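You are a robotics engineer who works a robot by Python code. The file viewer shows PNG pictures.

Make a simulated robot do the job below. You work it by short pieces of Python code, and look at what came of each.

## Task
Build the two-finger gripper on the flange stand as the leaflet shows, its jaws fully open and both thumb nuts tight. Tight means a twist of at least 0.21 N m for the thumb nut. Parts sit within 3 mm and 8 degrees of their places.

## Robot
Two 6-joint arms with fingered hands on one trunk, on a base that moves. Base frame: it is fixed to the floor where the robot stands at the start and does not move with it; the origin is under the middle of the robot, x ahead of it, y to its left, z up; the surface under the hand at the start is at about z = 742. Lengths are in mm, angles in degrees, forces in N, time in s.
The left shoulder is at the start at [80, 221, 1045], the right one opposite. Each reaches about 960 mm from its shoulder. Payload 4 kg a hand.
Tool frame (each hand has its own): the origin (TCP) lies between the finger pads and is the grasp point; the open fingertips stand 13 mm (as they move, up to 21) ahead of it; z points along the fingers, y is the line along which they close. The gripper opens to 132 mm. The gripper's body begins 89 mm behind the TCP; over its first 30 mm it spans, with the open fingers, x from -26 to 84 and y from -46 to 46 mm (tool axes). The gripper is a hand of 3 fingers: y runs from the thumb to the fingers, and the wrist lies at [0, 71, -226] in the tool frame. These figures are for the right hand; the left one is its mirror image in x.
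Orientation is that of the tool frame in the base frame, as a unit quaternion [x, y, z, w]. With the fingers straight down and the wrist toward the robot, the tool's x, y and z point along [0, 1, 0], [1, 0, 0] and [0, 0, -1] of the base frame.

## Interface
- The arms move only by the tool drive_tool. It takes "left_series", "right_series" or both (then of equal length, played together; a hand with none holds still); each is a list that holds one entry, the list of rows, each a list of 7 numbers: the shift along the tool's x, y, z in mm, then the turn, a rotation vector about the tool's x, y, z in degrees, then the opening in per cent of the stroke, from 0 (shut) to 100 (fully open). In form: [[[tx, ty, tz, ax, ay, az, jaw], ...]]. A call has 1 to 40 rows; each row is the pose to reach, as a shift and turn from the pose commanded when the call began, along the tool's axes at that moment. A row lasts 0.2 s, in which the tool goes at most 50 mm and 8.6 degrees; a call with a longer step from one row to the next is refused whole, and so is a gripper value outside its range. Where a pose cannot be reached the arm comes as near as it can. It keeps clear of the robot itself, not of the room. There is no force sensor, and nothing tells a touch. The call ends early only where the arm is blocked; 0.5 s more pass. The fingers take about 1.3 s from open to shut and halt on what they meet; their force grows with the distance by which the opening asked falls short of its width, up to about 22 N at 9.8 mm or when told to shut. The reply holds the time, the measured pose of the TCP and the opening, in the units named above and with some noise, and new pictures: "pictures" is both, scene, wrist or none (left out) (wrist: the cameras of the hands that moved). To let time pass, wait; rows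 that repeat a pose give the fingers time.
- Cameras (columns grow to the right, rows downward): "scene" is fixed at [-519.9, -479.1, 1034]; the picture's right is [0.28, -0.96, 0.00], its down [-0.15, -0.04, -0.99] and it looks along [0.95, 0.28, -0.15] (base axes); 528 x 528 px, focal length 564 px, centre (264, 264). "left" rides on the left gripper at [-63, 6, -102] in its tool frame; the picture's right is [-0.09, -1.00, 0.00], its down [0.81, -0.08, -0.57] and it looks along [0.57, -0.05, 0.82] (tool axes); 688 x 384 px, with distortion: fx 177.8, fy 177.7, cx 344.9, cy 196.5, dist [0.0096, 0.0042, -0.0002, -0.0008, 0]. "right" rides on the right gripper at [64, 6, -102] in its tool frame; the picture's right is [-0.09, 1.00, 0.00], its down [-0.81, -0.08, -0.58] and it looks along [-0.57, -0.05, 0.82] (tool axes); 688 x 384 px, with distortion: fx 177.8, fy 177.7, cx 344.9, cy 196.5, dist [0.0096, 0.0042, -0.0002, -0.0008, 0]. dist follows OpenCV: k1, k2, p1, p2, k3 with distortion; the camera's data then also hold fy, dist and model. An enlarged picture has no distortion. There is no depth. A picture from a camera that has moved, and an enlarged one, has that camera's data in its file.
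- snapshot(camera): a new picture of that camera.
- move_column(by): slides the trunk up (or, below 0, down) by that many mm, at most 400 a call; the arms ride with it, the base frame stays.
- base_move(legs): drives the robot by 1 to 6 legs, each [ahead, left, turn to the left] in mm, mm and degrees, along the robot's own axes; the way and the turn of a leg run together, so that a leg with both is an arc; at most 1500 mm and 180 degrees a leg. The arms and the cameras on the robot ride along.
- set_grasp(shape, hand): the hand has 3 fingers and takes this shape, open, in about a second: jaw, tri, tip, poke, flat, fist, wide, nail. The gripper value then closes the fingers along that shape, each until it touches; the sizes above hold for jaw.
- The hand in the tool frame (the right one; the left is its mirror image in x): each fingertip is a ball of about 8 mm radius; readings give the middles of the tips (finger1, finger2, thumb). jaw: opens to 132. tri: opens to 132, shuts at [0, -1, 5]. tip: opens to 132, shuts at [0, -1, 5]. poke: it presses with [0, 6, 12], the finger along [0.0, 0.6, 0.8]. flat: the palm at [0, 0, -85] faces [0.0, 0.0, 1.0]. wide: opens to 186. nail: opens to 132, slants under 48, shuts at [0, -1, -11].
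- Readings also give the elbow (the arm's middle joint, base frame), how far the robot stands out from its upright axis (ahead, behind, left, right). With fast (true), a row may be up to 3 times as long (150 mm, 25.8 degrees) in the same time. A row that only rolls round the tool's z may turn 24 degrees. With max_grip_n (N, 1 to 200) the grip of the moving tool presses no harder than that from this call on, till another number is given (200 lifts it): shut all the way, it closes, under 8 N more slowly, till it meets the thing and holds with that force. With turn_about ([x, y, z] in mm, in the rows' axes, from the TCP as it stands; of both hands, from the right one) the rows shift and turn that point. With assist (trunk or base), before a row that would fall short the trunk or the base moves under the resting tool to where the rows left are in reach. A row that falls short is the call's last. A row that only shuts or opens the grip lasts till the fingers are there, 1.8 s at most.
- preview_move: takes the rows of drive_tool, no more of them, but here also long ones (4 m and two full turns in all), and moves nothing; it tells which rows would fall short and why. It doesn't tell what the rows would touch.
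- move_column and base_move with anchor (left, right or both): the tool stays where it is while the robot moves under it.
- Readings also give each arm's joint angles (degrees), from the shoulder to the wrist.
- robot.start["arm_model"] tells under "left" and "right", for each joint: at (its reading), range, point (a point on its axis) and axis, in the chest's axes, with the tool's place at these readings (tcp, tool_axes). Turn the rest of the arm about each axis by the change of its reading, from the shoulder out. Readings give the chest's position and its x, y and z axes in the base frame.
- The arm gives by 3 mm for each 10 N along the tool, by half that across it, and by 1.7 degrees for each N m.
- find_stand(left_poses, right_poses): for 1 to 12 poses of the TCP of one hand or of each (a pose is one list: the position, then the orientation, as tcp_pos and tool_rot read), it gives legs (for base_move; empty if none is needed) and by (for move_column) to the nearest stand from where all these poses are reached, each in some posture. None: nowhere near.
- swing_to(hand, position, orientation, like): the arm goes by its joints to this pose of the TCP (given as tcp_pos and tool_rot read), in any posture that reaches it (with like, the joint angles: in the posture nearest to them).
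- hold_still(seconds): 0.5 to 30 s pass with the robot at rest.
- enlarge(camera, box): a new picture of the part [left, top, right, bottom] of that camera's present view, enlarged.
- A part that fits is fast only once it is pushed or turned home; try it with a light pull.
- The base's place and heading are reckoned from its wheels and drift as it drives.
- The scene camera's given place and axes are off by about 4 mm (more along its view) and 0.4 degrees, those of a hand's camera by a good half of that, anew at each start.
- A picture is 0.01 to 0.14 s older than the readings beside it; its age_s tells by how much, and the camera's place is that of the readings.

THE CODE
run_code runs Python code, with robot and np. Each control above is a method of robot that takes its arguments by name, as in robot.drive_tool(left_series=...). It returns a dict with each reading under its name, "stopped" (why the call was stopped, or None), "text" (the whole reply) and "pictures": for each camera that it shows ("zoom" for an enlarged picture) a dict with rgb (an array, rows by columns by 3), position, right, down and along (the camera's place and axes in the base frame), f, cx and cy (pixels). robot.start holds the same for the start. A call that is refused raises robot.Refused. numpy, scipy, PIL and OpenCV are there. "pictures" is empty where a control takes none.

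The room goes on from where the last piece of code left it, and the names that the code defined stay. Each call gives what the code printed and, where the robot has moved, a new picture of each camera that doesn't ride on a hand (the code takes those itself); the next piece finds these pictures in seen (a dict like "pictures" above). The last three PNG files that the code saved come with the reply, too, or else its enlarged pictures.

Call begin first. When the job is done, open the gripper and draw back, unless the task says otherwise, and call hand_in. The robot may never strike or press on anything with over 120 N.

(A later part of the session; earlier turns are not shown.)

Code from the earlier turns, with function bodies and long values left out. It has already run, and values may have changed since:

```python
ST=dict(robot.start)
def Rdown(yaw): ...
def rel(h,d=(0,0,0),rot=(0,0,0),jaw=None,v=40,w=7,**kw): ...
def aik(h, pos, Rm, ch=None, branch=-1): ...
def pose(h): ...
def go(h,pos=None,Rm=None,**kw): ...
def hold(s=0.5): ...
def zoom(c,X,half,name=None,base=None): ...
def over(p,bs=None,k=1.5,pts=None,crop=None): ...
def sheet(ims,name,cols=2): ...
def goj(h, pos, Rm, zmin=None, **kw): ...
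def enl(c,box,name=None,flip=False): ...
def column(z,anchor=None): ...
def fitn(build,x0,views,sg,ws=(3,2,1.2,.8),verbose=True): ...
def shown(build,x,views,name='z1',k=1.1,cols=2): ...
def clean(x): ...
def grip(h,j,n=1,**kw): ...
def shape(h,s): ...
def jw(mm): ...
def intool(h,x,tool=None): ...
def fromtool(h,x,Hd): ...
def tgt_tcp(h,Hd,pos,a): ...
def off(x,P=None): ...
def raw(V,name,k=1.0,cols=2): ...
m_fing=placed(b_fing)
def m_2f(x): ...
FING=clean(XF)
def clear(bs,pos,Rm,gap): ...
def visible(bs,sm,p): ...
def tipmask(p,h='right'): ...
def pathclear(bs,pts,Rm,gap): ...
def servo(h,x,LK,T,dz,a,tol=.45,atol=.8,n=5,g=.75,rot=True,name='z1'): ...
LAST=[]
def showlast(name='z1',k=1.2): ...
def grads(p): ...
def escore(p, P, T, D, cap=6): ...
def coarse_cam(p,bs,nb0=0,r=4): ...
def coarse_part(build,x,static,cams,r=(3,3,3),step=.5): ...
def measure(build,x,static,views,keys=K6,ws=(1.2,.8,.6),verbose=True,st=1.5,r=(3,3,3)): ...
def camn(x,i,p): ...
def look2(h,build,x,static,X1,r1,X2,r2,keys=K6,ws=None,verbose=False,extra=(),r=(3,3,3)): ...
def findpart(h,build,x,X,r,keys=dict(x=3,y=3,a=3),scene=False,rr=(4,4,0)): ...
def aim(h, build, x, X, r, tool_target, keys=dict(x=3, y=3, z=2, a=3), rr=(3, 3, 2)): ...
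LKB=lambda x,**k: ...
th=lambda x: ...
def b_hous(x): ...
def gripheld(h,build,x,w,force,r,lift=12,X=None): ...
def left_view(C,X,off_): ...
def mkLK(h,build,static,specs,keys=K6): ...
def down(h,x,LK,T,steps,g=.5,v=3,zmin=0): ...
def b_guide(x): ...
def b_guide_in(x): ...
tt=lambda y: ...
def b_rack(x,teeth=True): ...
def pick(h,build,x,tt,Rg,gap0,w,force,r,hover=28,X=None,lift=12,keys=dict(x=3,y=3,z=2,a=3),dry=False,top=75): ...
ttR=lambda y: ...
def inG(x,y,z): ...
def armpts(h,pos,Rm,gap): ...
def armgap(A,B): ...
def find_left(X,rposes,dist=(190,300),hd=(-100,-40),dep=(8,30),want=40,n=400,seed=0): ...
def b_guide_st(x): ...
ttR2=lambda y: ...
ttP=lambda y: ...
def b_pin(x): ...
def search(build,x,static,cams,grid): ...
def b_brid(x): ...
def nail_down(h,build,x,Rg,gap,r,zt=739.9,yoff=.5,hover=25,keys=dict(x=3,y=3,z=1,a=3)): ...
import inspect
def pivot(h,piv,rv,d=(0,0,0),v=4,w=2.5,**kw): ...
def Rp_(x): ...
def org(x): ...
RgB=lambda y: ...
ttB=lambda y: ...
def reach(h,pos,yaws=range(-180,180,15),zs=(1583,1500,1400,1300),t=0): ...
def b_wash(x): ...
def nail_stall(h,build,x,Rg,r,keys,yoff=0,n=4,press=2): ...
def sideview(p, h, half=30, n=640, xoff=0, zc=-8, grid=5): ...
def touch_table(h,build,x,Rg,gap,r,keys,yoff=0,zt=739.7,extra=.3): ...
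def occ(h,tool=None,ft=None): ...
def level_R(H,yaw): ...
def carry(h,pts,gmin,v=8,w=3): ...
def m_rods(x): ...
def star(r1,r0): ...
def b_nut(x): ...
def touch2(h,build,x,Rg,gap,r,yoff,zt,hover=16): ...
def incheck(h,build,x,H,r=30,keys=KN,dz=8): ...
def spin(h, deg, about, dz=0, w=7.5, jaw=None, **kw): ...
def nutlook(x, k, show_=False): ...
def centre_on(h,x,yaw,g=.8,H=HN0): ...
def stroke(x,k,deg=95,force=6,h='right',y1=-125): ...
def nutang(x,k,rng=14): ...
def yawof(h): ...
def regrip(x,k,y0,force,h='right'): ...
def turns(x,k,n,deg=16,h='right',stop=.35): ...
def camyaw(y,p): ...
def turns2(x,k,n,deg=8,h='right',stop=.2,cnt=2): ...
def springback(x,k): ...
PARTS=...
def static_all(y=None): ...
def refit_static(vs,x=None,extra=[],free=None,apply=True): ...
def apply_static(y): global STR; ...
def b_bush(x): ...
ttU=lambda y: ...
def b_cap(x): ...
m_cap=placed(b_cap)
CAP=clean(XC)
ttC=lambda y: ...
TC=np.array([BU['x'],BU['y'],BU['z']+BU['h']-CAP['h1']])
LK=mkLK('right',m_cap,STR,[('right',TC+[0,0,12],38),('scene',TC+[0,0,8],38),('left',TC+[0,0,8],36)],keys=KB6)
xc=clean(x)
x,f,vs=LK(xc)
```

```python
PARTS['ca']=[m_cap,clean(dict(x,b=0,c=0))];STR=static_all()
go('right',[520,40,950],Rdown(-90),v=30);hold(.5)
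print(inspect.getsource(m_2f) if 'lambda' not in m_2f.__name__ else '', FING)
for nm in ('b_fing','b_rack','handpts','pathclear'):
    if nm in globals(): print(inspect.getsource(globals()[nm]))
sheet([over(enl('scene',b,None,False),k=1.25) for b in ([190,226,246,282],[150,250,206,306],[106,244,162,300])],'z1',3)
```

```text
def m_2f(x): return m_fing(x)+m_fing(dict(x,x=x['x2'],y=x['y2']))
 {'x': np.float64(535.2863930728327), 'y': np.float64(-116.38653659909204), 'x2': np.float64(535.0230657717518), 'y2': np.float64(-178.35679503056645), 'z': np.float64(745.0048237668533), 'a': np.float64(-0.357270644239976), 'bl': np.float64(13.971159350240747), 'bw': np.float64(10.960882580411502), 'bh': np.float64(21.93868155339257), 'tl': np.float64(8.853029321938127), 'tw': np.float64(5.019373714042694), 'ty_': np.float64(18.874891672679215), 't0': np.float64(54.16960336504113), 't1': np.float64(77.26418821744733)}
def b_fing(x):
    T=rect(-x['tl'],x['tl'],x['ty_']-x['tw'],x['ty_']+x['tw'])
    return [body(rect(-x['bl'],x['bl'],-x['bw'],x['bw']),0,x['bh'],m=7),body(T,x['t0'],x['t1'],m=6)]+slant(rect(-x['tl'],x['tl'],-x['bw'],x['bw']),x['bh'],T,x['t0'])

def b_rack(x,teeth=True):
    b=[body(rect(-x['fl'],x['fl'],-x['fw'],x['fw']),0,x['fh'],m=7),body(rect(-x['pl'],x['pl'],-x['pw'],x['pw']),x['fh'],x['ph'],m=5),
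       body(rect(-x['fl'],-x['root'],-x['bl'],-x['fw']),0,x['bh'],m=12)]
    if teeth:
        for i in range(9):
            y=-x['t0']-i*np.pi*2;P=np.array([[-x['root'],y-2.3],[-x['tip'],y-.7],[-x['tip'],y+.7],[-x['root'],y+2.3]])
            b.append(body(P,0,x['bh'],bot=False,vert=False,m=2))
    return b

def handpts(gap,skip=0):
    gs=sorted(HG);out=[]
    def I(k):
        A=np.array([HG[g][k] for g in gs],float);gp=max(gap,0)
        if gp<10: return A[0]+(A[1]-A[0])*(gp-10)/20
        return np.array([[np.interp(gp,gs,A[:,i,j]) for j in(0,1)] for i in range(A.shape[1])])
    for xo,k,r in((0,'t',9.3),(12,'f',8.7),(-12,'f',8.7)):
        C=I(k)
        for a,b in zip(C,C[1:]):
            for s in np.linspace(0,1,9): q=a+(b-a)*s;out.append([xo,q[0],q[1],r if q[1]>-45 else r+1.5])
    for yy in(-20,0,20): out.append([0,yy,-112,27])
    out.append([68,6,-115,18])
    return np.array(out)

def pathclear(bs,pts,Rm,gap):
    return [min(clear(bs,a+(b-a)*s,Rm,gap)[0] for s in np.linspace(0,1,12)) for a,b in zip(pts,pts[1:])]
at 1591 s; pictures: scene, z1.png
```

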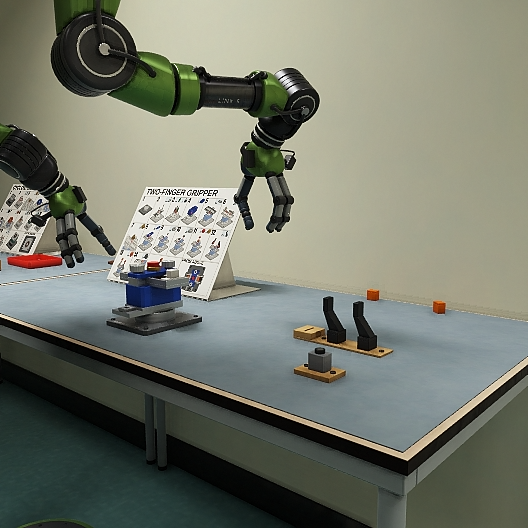

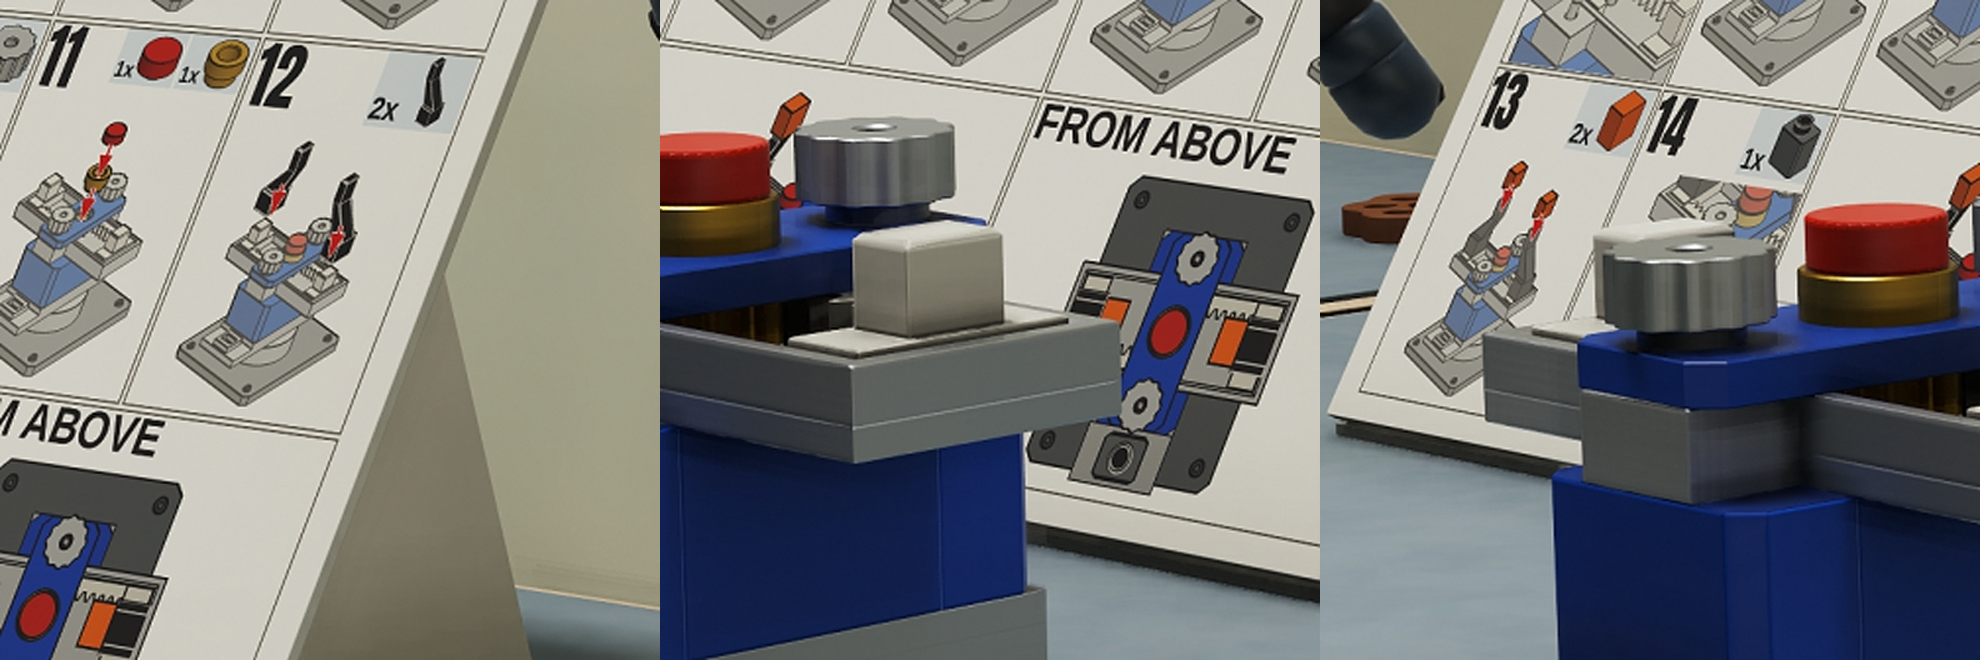

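```python
reach('right',[535,-178,764],zs=(1583,1540,1500,1460),yaws=(-180,-135,-90,0));reach('right',[535,-116,764],zs=(1540,1500,1460),yaws=(-180,-90,0,45,90))
for k in ('r1','r2'): print(k,{a:round(float(b),2) for a,b in PARTS[k][1].items()})
for t_ in (181,305):
    print(t_,[(z,round(aik('right',[418,t_,z],Rdown(180))[1]),aik('right',[418,t_,z],Rdown(180))[0].round()) for z in (860,900,950)])
    print(clear(STR,np.array([418,t_,860.5]),Rdown(180),28),clear(STR,np.array([418,t_,860.5]),Rdown(180),42))
```

```text
1583 [(-180, 38, 13, -33)]
1540 [(-180, 56, 6, -41), (-135, 42, 16, -69)]
1500 [(-180, 55, 2, -47), (-135, 39, 11, -76), (-90, 20, 22, -95), (0, 17, 25, -98)]
1460 [(-180, 49, 0, -54), (-135, 33, 8, -82), (-90, 12, 17, -103), (0, 7, 20, -108)]
1540 [(-180, 52, -1, -37), (-90, 28, 18, -87), (0, 23, 25, -92), (45, 33, 15, -82), (90, 56, 4, -59)]
1500 [(-180, 46, -4, -44), (-90, 19, 13, -96), (0, 11, 18, -104), (45, 25, 10, -90), (90, 51, 1, -64)]
1460 [(-180, 41, -6, -50), (-90, 12, 10, -103), (45, 18, 7, -97), (90, 45, -1, -70)]
r1 {'x': 418.67, 'y': 304.21, 'z': 830.96, 'a': -0.52, 'fl': 22.19, 'fw': 8.77, 'fh': 10.61, 'pl': 9.83, 'pw': 6.98, 'ph': 26.03, 'root': 14.23, 'tip': 10.32, 'bl': 69.57, 'bh': 9.12, 't0': 14.14, 'b': -0.62, 'c': 0.08}
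r2 {'x': 416.67, 'y': 181.66, 'z': 830.9, 'a': 179.47, 'fl': 22.19, 'fw': 8.77, 'fh': 10.61, 'pl': 9.83, 'pw': 6.98, 'ph': 26.03, 'root': 14.23, 'tip': 10.32, 'bl': 69.57, 'bh': 9.12, 't0': 14.14, 'b': -0.14, 'c': 0.07}
181 [(860, 40, array([ -35.,  -26.,    0.,   98.,  -34.,  -43., -126.])), (900, 38, array([ -35.,  -28.,    0.,  106.,  -30.,  -48., -130.])), (950, 31, array([ -35.,  -30.,    0.,  116.,  -27.,  -55., -135.]))]
(3.1, array([-12.,  22.,   5.])) (6.5, array([-12.,  29.,   5.]))
305 [(860, 51, array([ -56.,  -13.,    0.,   88.,  -40.,  -58., -107.])), (900, 50, array([ -56.,  -15.,    0.,   97.,  -37.,  -63., -112.])), (950, 41, array([ -56.,  -16.,    0.,  106.,  -35.,  -70., -117.]))]
(3.6, array([  0., -23.,   4.])) (6.6, array([  0., -30.,   4.]))
at 1591 s; pictures: none, as the robot has not moved
```

```python
go('left',pose('left')[0]+[20,40,60]);column(1545)
Rg=Rdown(180-.36)
go('right',[535,-178,910],Rdown(-150),jaw=jw(46),v=30);go('right',[535,-178,850],Rg,v=20);hold(.5)
F2=dict(FING,x=FING['x2'],y=FING['y2']);F1=dict(FING)
X=org(F2)+[0,5,30]
v=tipmask(zoom('right',X,55));s=tipmask(zoom('scene',X+[0,0,10],55))
y=coarse_part(m_fing,clean(F2),[],[v],(3,3,2));y=fitn(m_fing,y,[v,s],dict(x=2,y=2,z=1,a=2),ws=(1.5,1,.7));shown(m_fing,y,[v,s],'z1',1.3);F2=clean(y)
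print(pathclear(m_fing(F2)+m_fing(F1),[org(F2)+[0,0,105],org(F2)+[0,0,19]],Rg,44))
```

```text
fit {'x': (535.3, 0.58), 'y': (-180.05, 0.64), 'z': (745.91, 0.72), 'a': (-0.2, 0.49)} n [91, 114] med [0.09, 0.07]
[7.3]
at 1597 s; pictures: scene, z1.png
```

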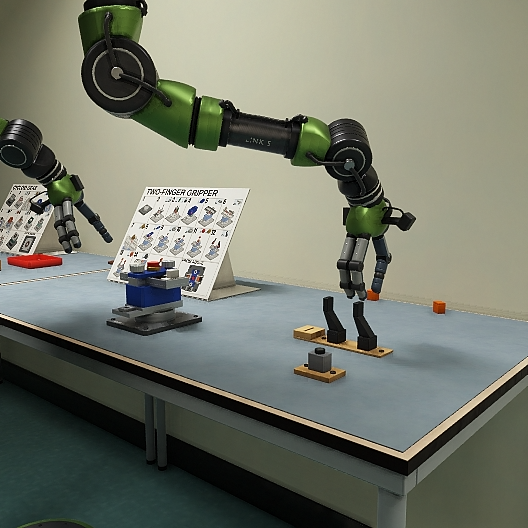

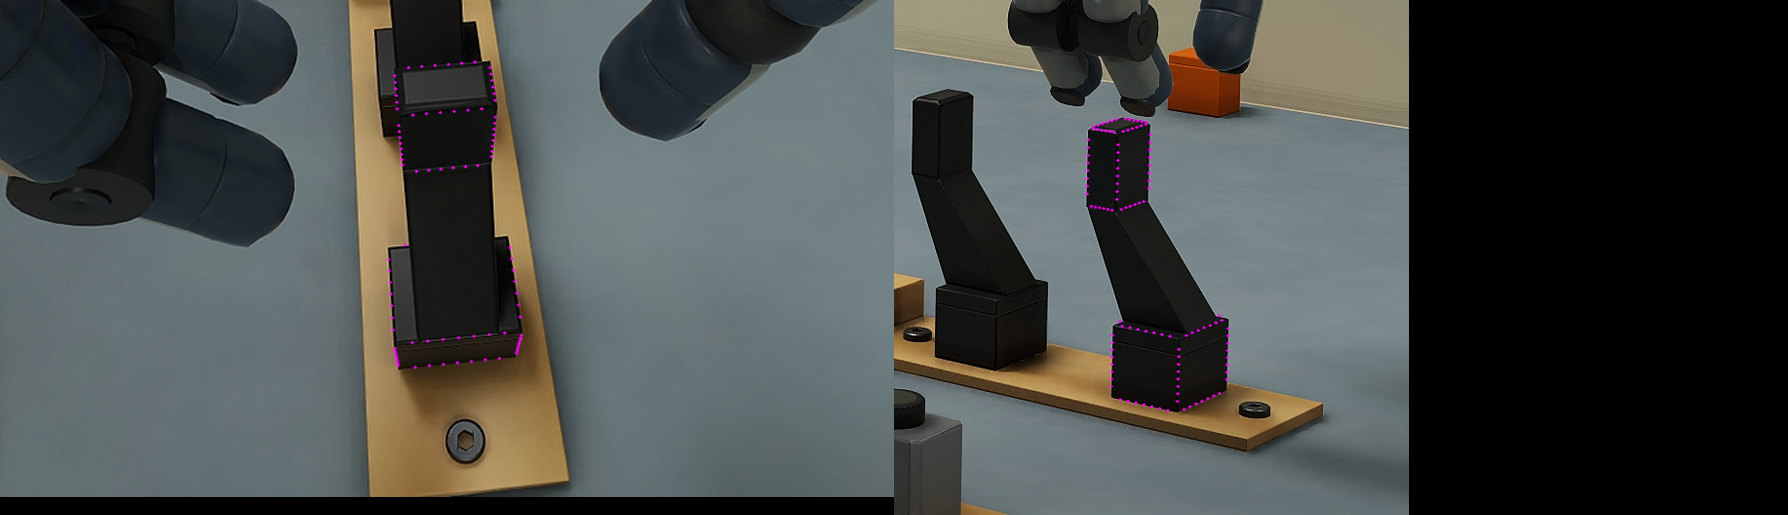

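```python
KF=dict(x=3,y=3,z=2,a=2)
ttF=lambda y: org(y)+[0,0,18.5]+Rg[:,1]*.5
def approachF(Fx,Rg):
    X=org(Fx)+[0,0,25]
    go('right',ttF(Fx)+[0,0,35],Rg,v=12)
    y,d=aim('right',m_fing,Fx,X+[0,8,10],50,ttF,KF,(3,3,2));print(d);rel('right',d+[0,0,7],v=6)
    y,d=aim('right',m_fing,y,X+[0,8,10],50,ttF,KF);print(d);rel('right',d*[.7,.7,.9],v=3)
    for i in range(3):
        y,d=aim('right',m_fing,y,X+[0,8,10],50,ttF,KF);print(d,pose('right')[0])
        if np.linalg.norm(d)<1.2: break
        rel('right',d*.6,v=3)
    return y
y=approachF(F2,Rg);showlast();raw([zoom('scene',org(F2)+[0,0,35],50)],'z2',1.5)
```

```text
fit {'x': (536.73, 0.12), 'y': (-178.31, 0.36), 'z': (746.44, 0.62), 'a': (-0.59, 0.5)} n [91] med [0.06]
[  0.9    2.66 -35.26]
fit {'x': (534.78, 0.12), 'y': (-178.75, 0.33), 'z': (746.38, 0.45), 'a': (-0.59, 0.52)} n [84] med [0.06]
[-2.86 -0.58 -5.42]
fit {'x': (536.33, 0.12), 'y': (-178.92, 0.33), 'z': (745.99, 0.41), 'a': (-0.47, 0.55)} n [82] med [0.06]
[ 0.47 -1.05 -2.21] [ 535.36 -177.87  766.7 ]
fit {'x': (535.1, 0.12), 'y': (-178.1, 0.33), 'z': (746.21, 0.41), 'a': (-0.43, 0.56)} n [80] med [0.05]
[-0.82  0.63  0.31] [ 535.42 -178.73  764.4 ]
at 1602 s; pictures: scene, z1.png, z2.png
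```

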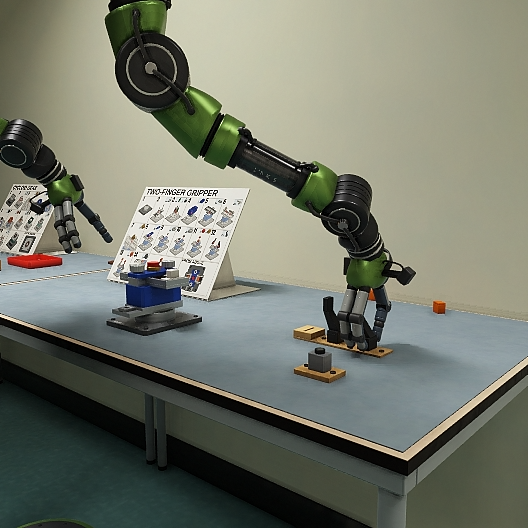

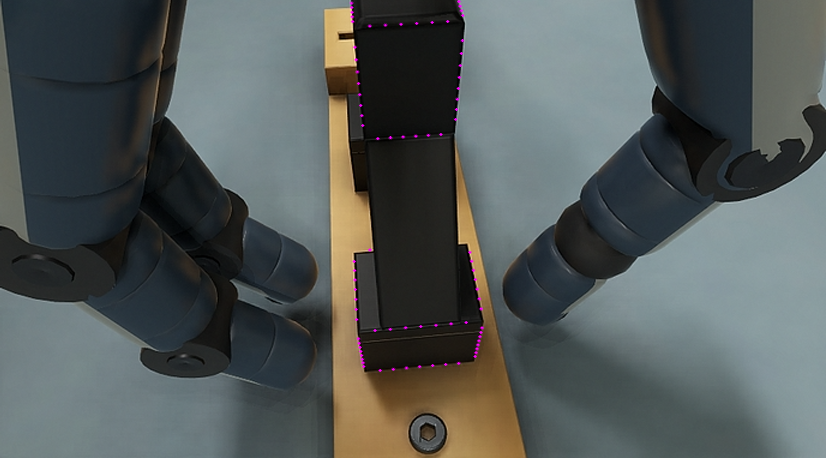

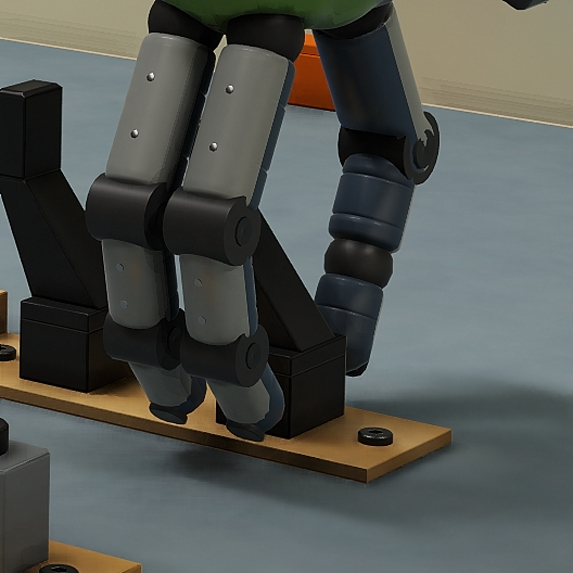

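```python
grip('right',jw(33));grip('right',0,2,max_grip_n=12);print(ST['right_finger_gap'],ST['right_fingertips'],pose('right')[0])
KF6=dict(x=2,y=2,z=2,a=2,b=3,c=3)
def fingcheck(y,rr=(2,2,3)):
    X=org(y)+[0,0,30];vs=[tipmask(zoom('right',X,55)),tipmask(zoom('scene',X+[0,0,8],55))]
    y=coarse_part(m_fing,clean(y),[],vs[:1],rr);y=fitn(m_fing,y,vs,KF6,ws=(1.5,1,.7));LAST[:]=[m_fing,y,vs];H=intool('right',y);print('in hand',H[0],H[1][:,2],ST['right_finger_gap']);return clean(y),H
rel('right',[0,0,8],v=3);y,Hf=fingcheck(dict(y,z=y['z']+7,b=0,c=0));print(pose('right')[0])
if y['z']>749:
    rel('right',[0,0,18],v=4);y,Hf=fingcheck(dict(y,z=y['z']+18))
showlast(k=1.3)
```

```text
22.9 [[11.8, 19.2, 5.8], [-11.9, 18.8, 4.6], [0.0, -20.6, 4.7]] [ 535.51 -178.69  764.3 ]
fit {'x': (536.31, 0.66), 'y': (-178.77, 0.68), 'z': (754.7, 0.84), 'a': (0.43, 1.26), 'b': (-0.98, 0.58), 'c': (-0.64, 0.92)} n [63, 31] med [0.1, 0.09]
in hand [ 0.75 -1.55 17.49] [-0.01  0.02 -1.  ] 22.8
[ 534.87 -177.99  772.2 ]
fit {'x': (535.36, 0.66), 'y': (-177.28, 0.66), 'z': (772.14, 0.8), 'a': (0.76, 1.2), 'b': (-1.06, 0.54), 'c': (-0.5, 0.87)} n [67, 30] med [0.09, 0.06]
in hand [-1.7  -1.25 18.85] [-0.01  0.02 -1.  ] 22.8
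at 1607 s; pictures: scene, z1.png
```

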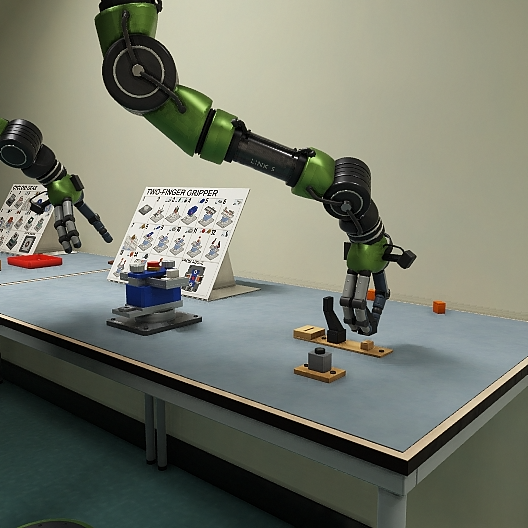

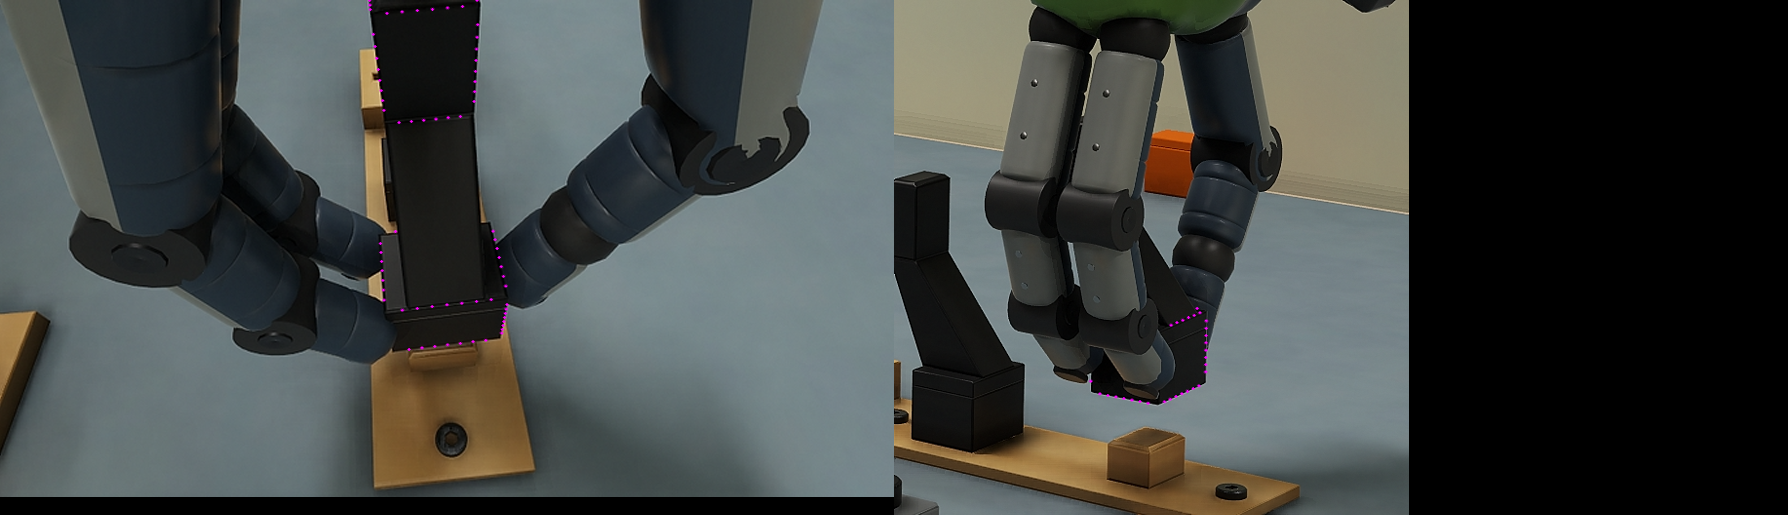

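```python
xf=y
carry('right',[([545,-178,870],Rdown(-175)),([620,-70,870],Rdown(-130)),([630,70,880],Rdown(-80))],19,v=18,w=5)
goj('right',[630,70,880],Rdown(130),zmin=850,w=6);print(ST['right_finger_gap'])
column(1583)
xf,Hf=fingcheck(fromtool('right',xf,Hf),(2,2,2));showlast(k=1.3)
R2=PARTS['r2'][1];TA=org(R2)+[0,0,R2['fh']];aA=R2['a']-180;print(TA,aA)
pA,RA=tgt_tcp('right',Hf,TA,aA);print(pA,RA[:,2])
for o in find_left(TA+[0,0,15],[(pA,RA,28),(pA+[0,0,50],RA,28)],dist=(200,330),hd=(-110,-50),dep=(5,22),want=35,n=500)[:6]: print(o)
```

```text
at [ 545 -178  870] gap 22.8
at [620 -70 870] gap 22.8
at [630  70 880] gap 23.7
goj box [629.  61. 873.] [715. 121. 890.] tilt 43
23.9
fit {'x': (629.89, 0.7), 'y': (69.0, 0.64), 'z': (896.05, 0.73), 'a': (-48.89, 0.97), 'b': (-1.35, 0.42), 'c': (0.71, 0.69)} n [71, 106] med [0.13, 0.23]
in hand [ 0.17  0.22 19.14] [ 0.01  0.02 -1.  ] 23.4
[416.67 181.66 841.51] -0.5300916339262187
[417.3  182.02 860.64] [-0.02 -0.01 -1.  ]
(232.3865536506652, array([350.95, 393.56, 919.59]), 3.456209033865232, 55, 36, -73, 16)
(232.523880482519, array([413.2 , 399.52, 930.91]), 4.564742829298925, 61, 44, -89, 19)
(235.28689613064006, array([370.45, 400.22, 924.61]), 3.4783970012942618, 60, 46, -78, 17)
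(236.14097771657532, array([387.9 , 404.1 , 923.44]), -4.131236630834284, 70, 37, -83, 17)
(236.81782617066327, array([406.49, 402.68, 940.3 ]), -0.45768324478416034, 68, 45, -87, 21)
(249.99725314452635, array([372.38, 410.81, 941.98]), -2.881642608574964, 76, 44, -79, 20)
at 1624 s; pictures: scene, z1.png
```

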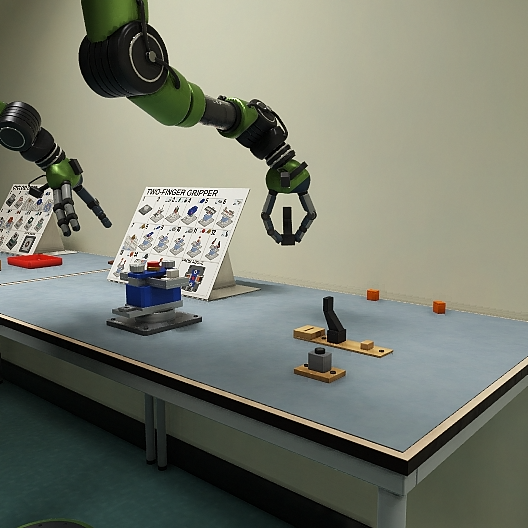

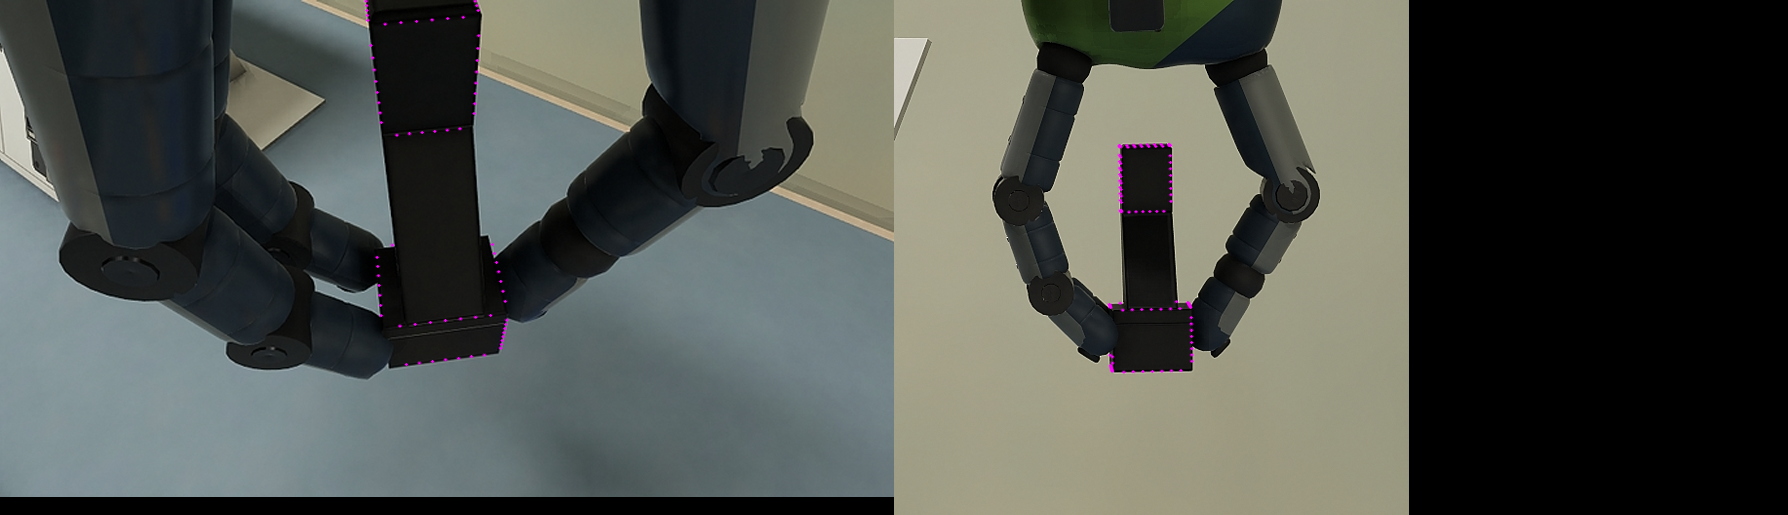

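```python
carry('right',[([500,140,935],Rdown(160)),(pA+[0,0,62],RA),(pA+[0,0,28],RA)],19,v=15,w=5)
left_view([335,430,930],TA+[0,10,18],-3)
LK=mkLK('right',m_fing,STR,[('right',lambda o:o+[0,8,22],58),('scene',TA+[0,15,35],60),('left',TA+[0,10,30],55)],keys=KF6)
x,f,vs=LK(fromtool('right',xf,Hf),verbose=True);print(off(x,TA));showlast(k=1.35)
```

```text
at [500 140 935] gap 22.8
at [417. 182. 923.] gap 23.3
at [417. 182. 889.] gap 23.3
left [376.4 326.6 886. ] yaw -160.8 z [0.192, -0.562, -0.804] gap 131.9 q [-50.5 -34.2   0.   98.9 -57.5 -31.2 -55.1] t 1633.0
fit {'x': (418.9, 0.25), 'y': (178.66, 0.31), 'z': (867.68, 0.14), 'a': (1.02, 0.92), 'b': (0.35, 0.43), 'c': (-0.63, 0.39)} n [673, 1304, 1042] med [0.18, 0.17, 0.13]
  cam shifts [array([ 0.14, -0.85, -0.86]), array([ 0.37, -0.57, -0.07]), array([ 0.56, -0.65,  0.28])]
(array([ 2.23, -3.  , 26.18]), array([ 1.02,  0.35, -0.63]))
at 1633 s; pictures: scene, z1.png
```

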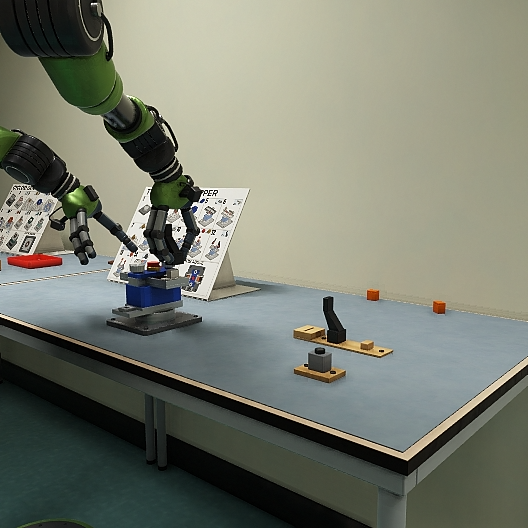

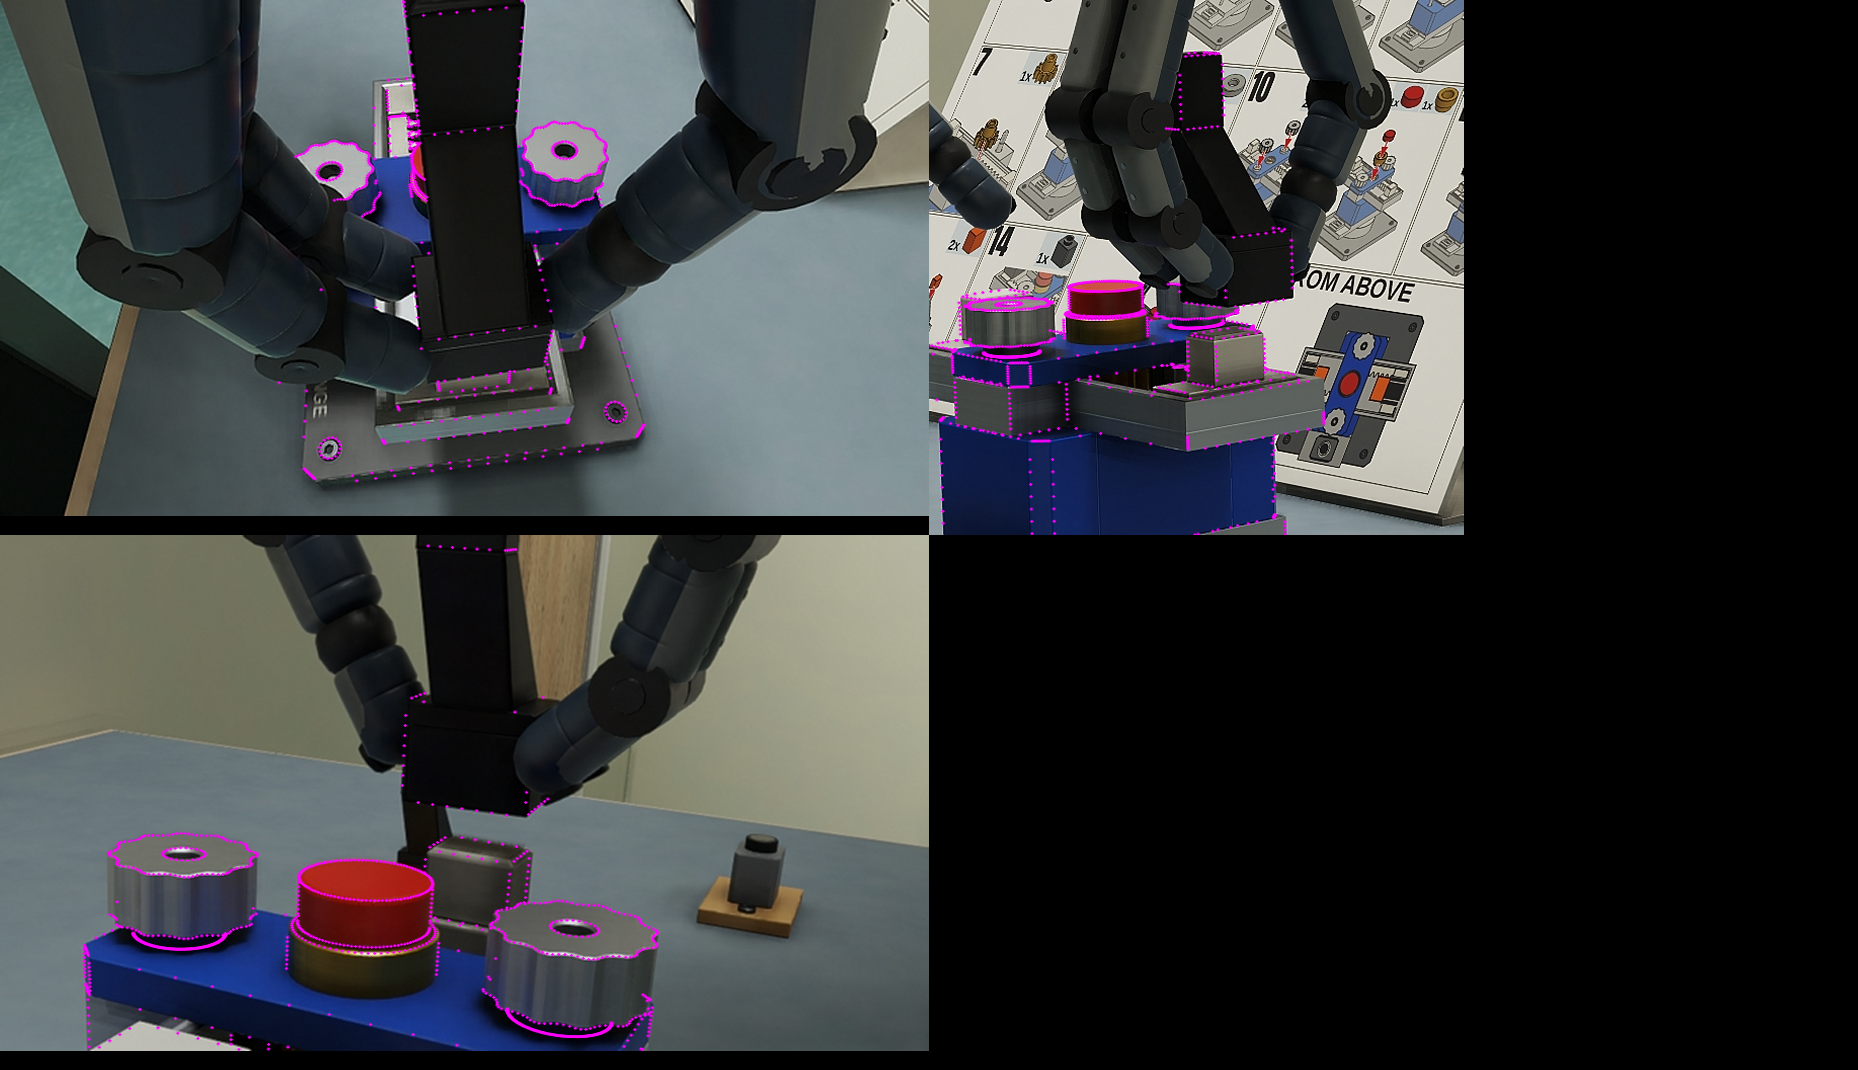

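```python
x=servo('right',clean(x),LK,TA,18.5,aA,tol=.45,atol=1.0,rot=True,g=.6)
x=down('right',x,LK,TA,[3,3,3,3,3],zmin=0);showlast(k=1.35);print(ST['right_fingertips'])
```

```text
servo [ 0.27  0.43 18.24] [ 0.61  0.31 -0.15]
servo [ 0.15  0.34 18.57] [ 0.48  0.52 -0.3 ]
servo [-0.04  0.07 19.35] [ 0.    0.16 -0.02]
down 3 [-0.9   0.4  16.25] [0.25 0.18 0.11] tcp [415.8  182.81 877.8 ] gap 23.3
down 3 [-0.37 -0.07 13.74] [0.42 0.37 0.57] tcp [416.39 181.98 874.4 ] gap 23.4
down 3 [-0.47 -0.07 11.  ] [0.54 0.46 0.62] tcp [415.89 183.84 872.2 ] gap 23.4
down 3 [-0.84 -0.43  7.84] [0.31 0.42 0.79] tcp [415.61 182.51 869.3 ] gap 23.4
down 3 [-0.3  -0.04  4.47] [0.33 0.6  1.07] tcp [415.26 182.79 866.1 ] gap 23.4
[[12.1, 18.1, 5.3], [-11.9, 18.8, 4.6], [-0.4, -20.7, 4.1]]
at 1639 s; pictures: scene, z1.png
```

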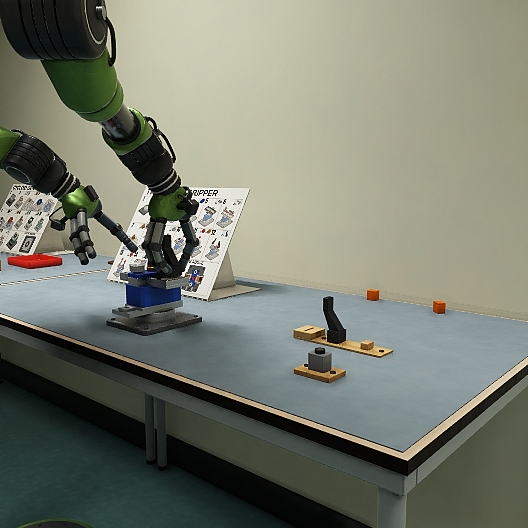

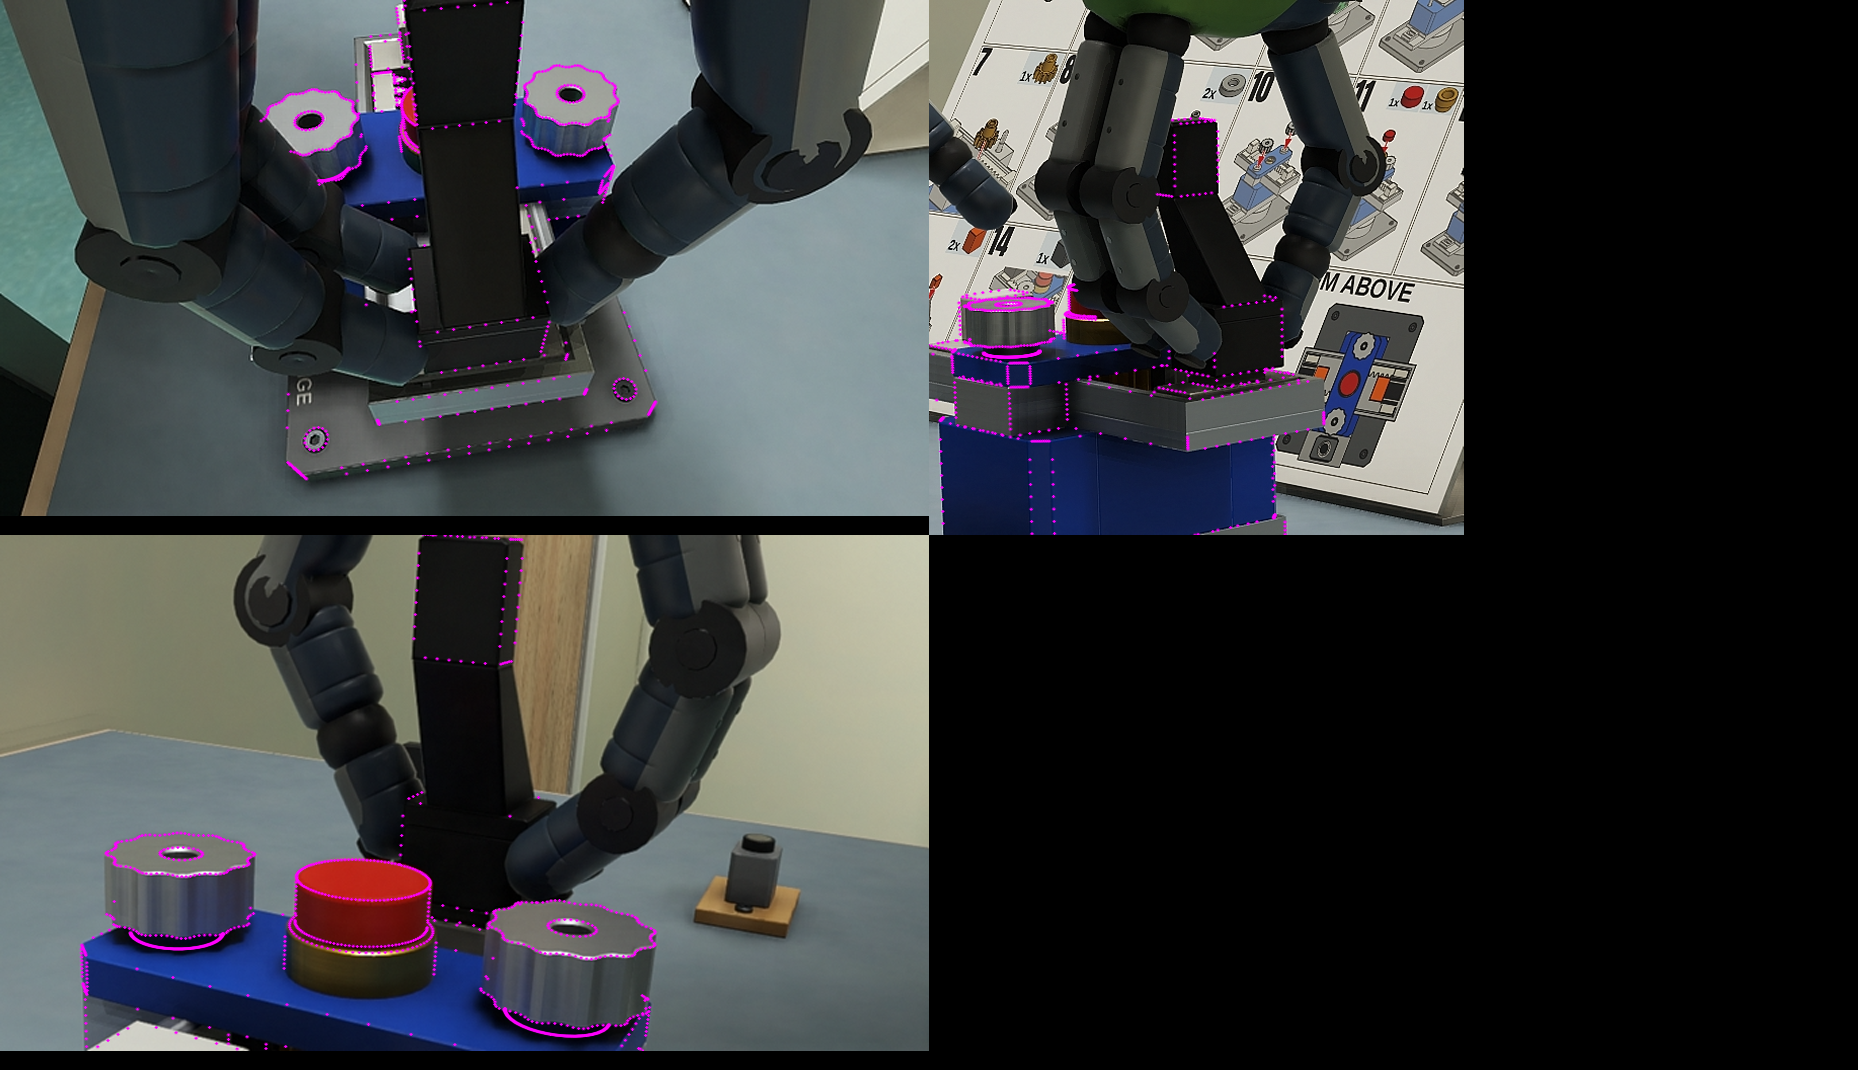

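```python
x=down('right',x,LK,TA,[2,2,1.5,1.5,1.5],zmin=-1);showlast(k=1.35);print(ST['right_fingertips'])
```

```text
down 2 [-0.22  0.09  3.3 ] [0.34 0.5  0.78] tcp [415.92 182.54 863.5 ] gap 23.4
down 2 [-0.31 -0.1   0.44] [0.12 0.32 0.78] tcp [415.22 183.87 861.1 ] gap 23.4
down 1.5 [-0.02 -0.17  0.4 ] [0.1  0.24 0.65] tcp [415.8 183.8 860.7] gap 23.1
down 1.5 [-0.03 -0.07  0.32] [0.13 0.16 0.52] tcp [416.7 183.  861.4] gap 24.1
down 1.5 [-0.03  0.01  0.34] [0.1  0.09 0.64] tcp [416.66 183.09 861.1 ] gap 24.1
[[12.4, 18.1, 4.7], [-11.9, 18.8, 4.6], [0.1, -20.2, 3.4]]
at 1642 s; pictures: scene, z1.png
```

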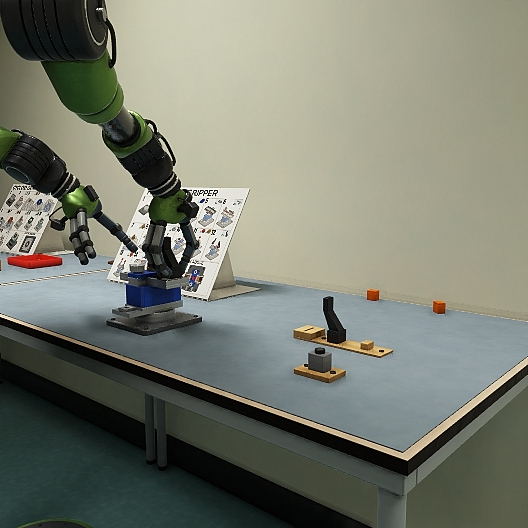

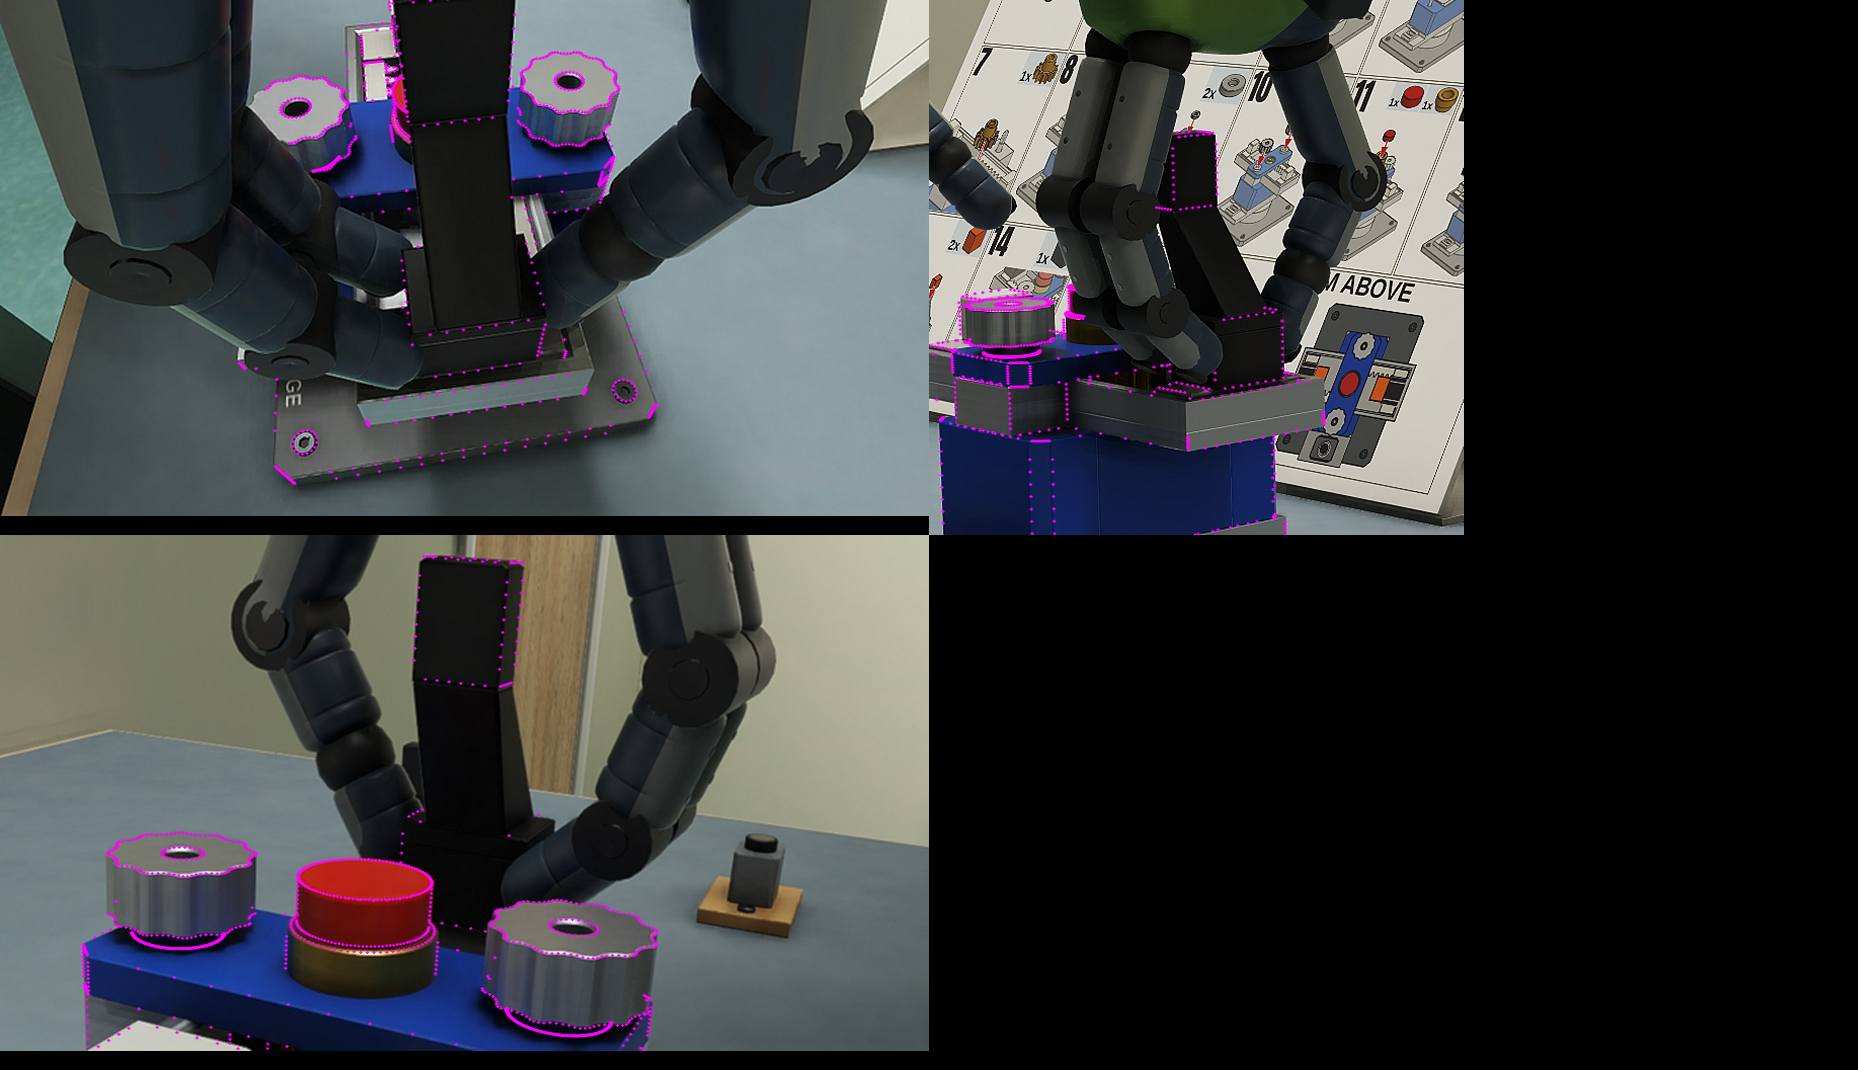

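```python
for dz in (4.5,2,2):
    rel('right',[0,0,dz],v=2);x,f,vs=LK(x,r=(1,1,3));print(dz,*off(x,TA),pose('right')[0])
raw([zoom('scene',TA+[0,0,5],30)],'z1',2)
```

```text
4.5 [-0.04  0.08  0.39] [0.33 0.17 0.68] [415.04 181.59 860.7 ]
2 [0.09 0.39 1.24] [0.38 0.44 0.43] [416.18 183.2  862.7 ]
2 [0.02 0.73 2.18] [ 0.44  0.97 -0.29] [417.54 183.81 863.1 ]
at 1645 s; pictures: scene, z1.png
```

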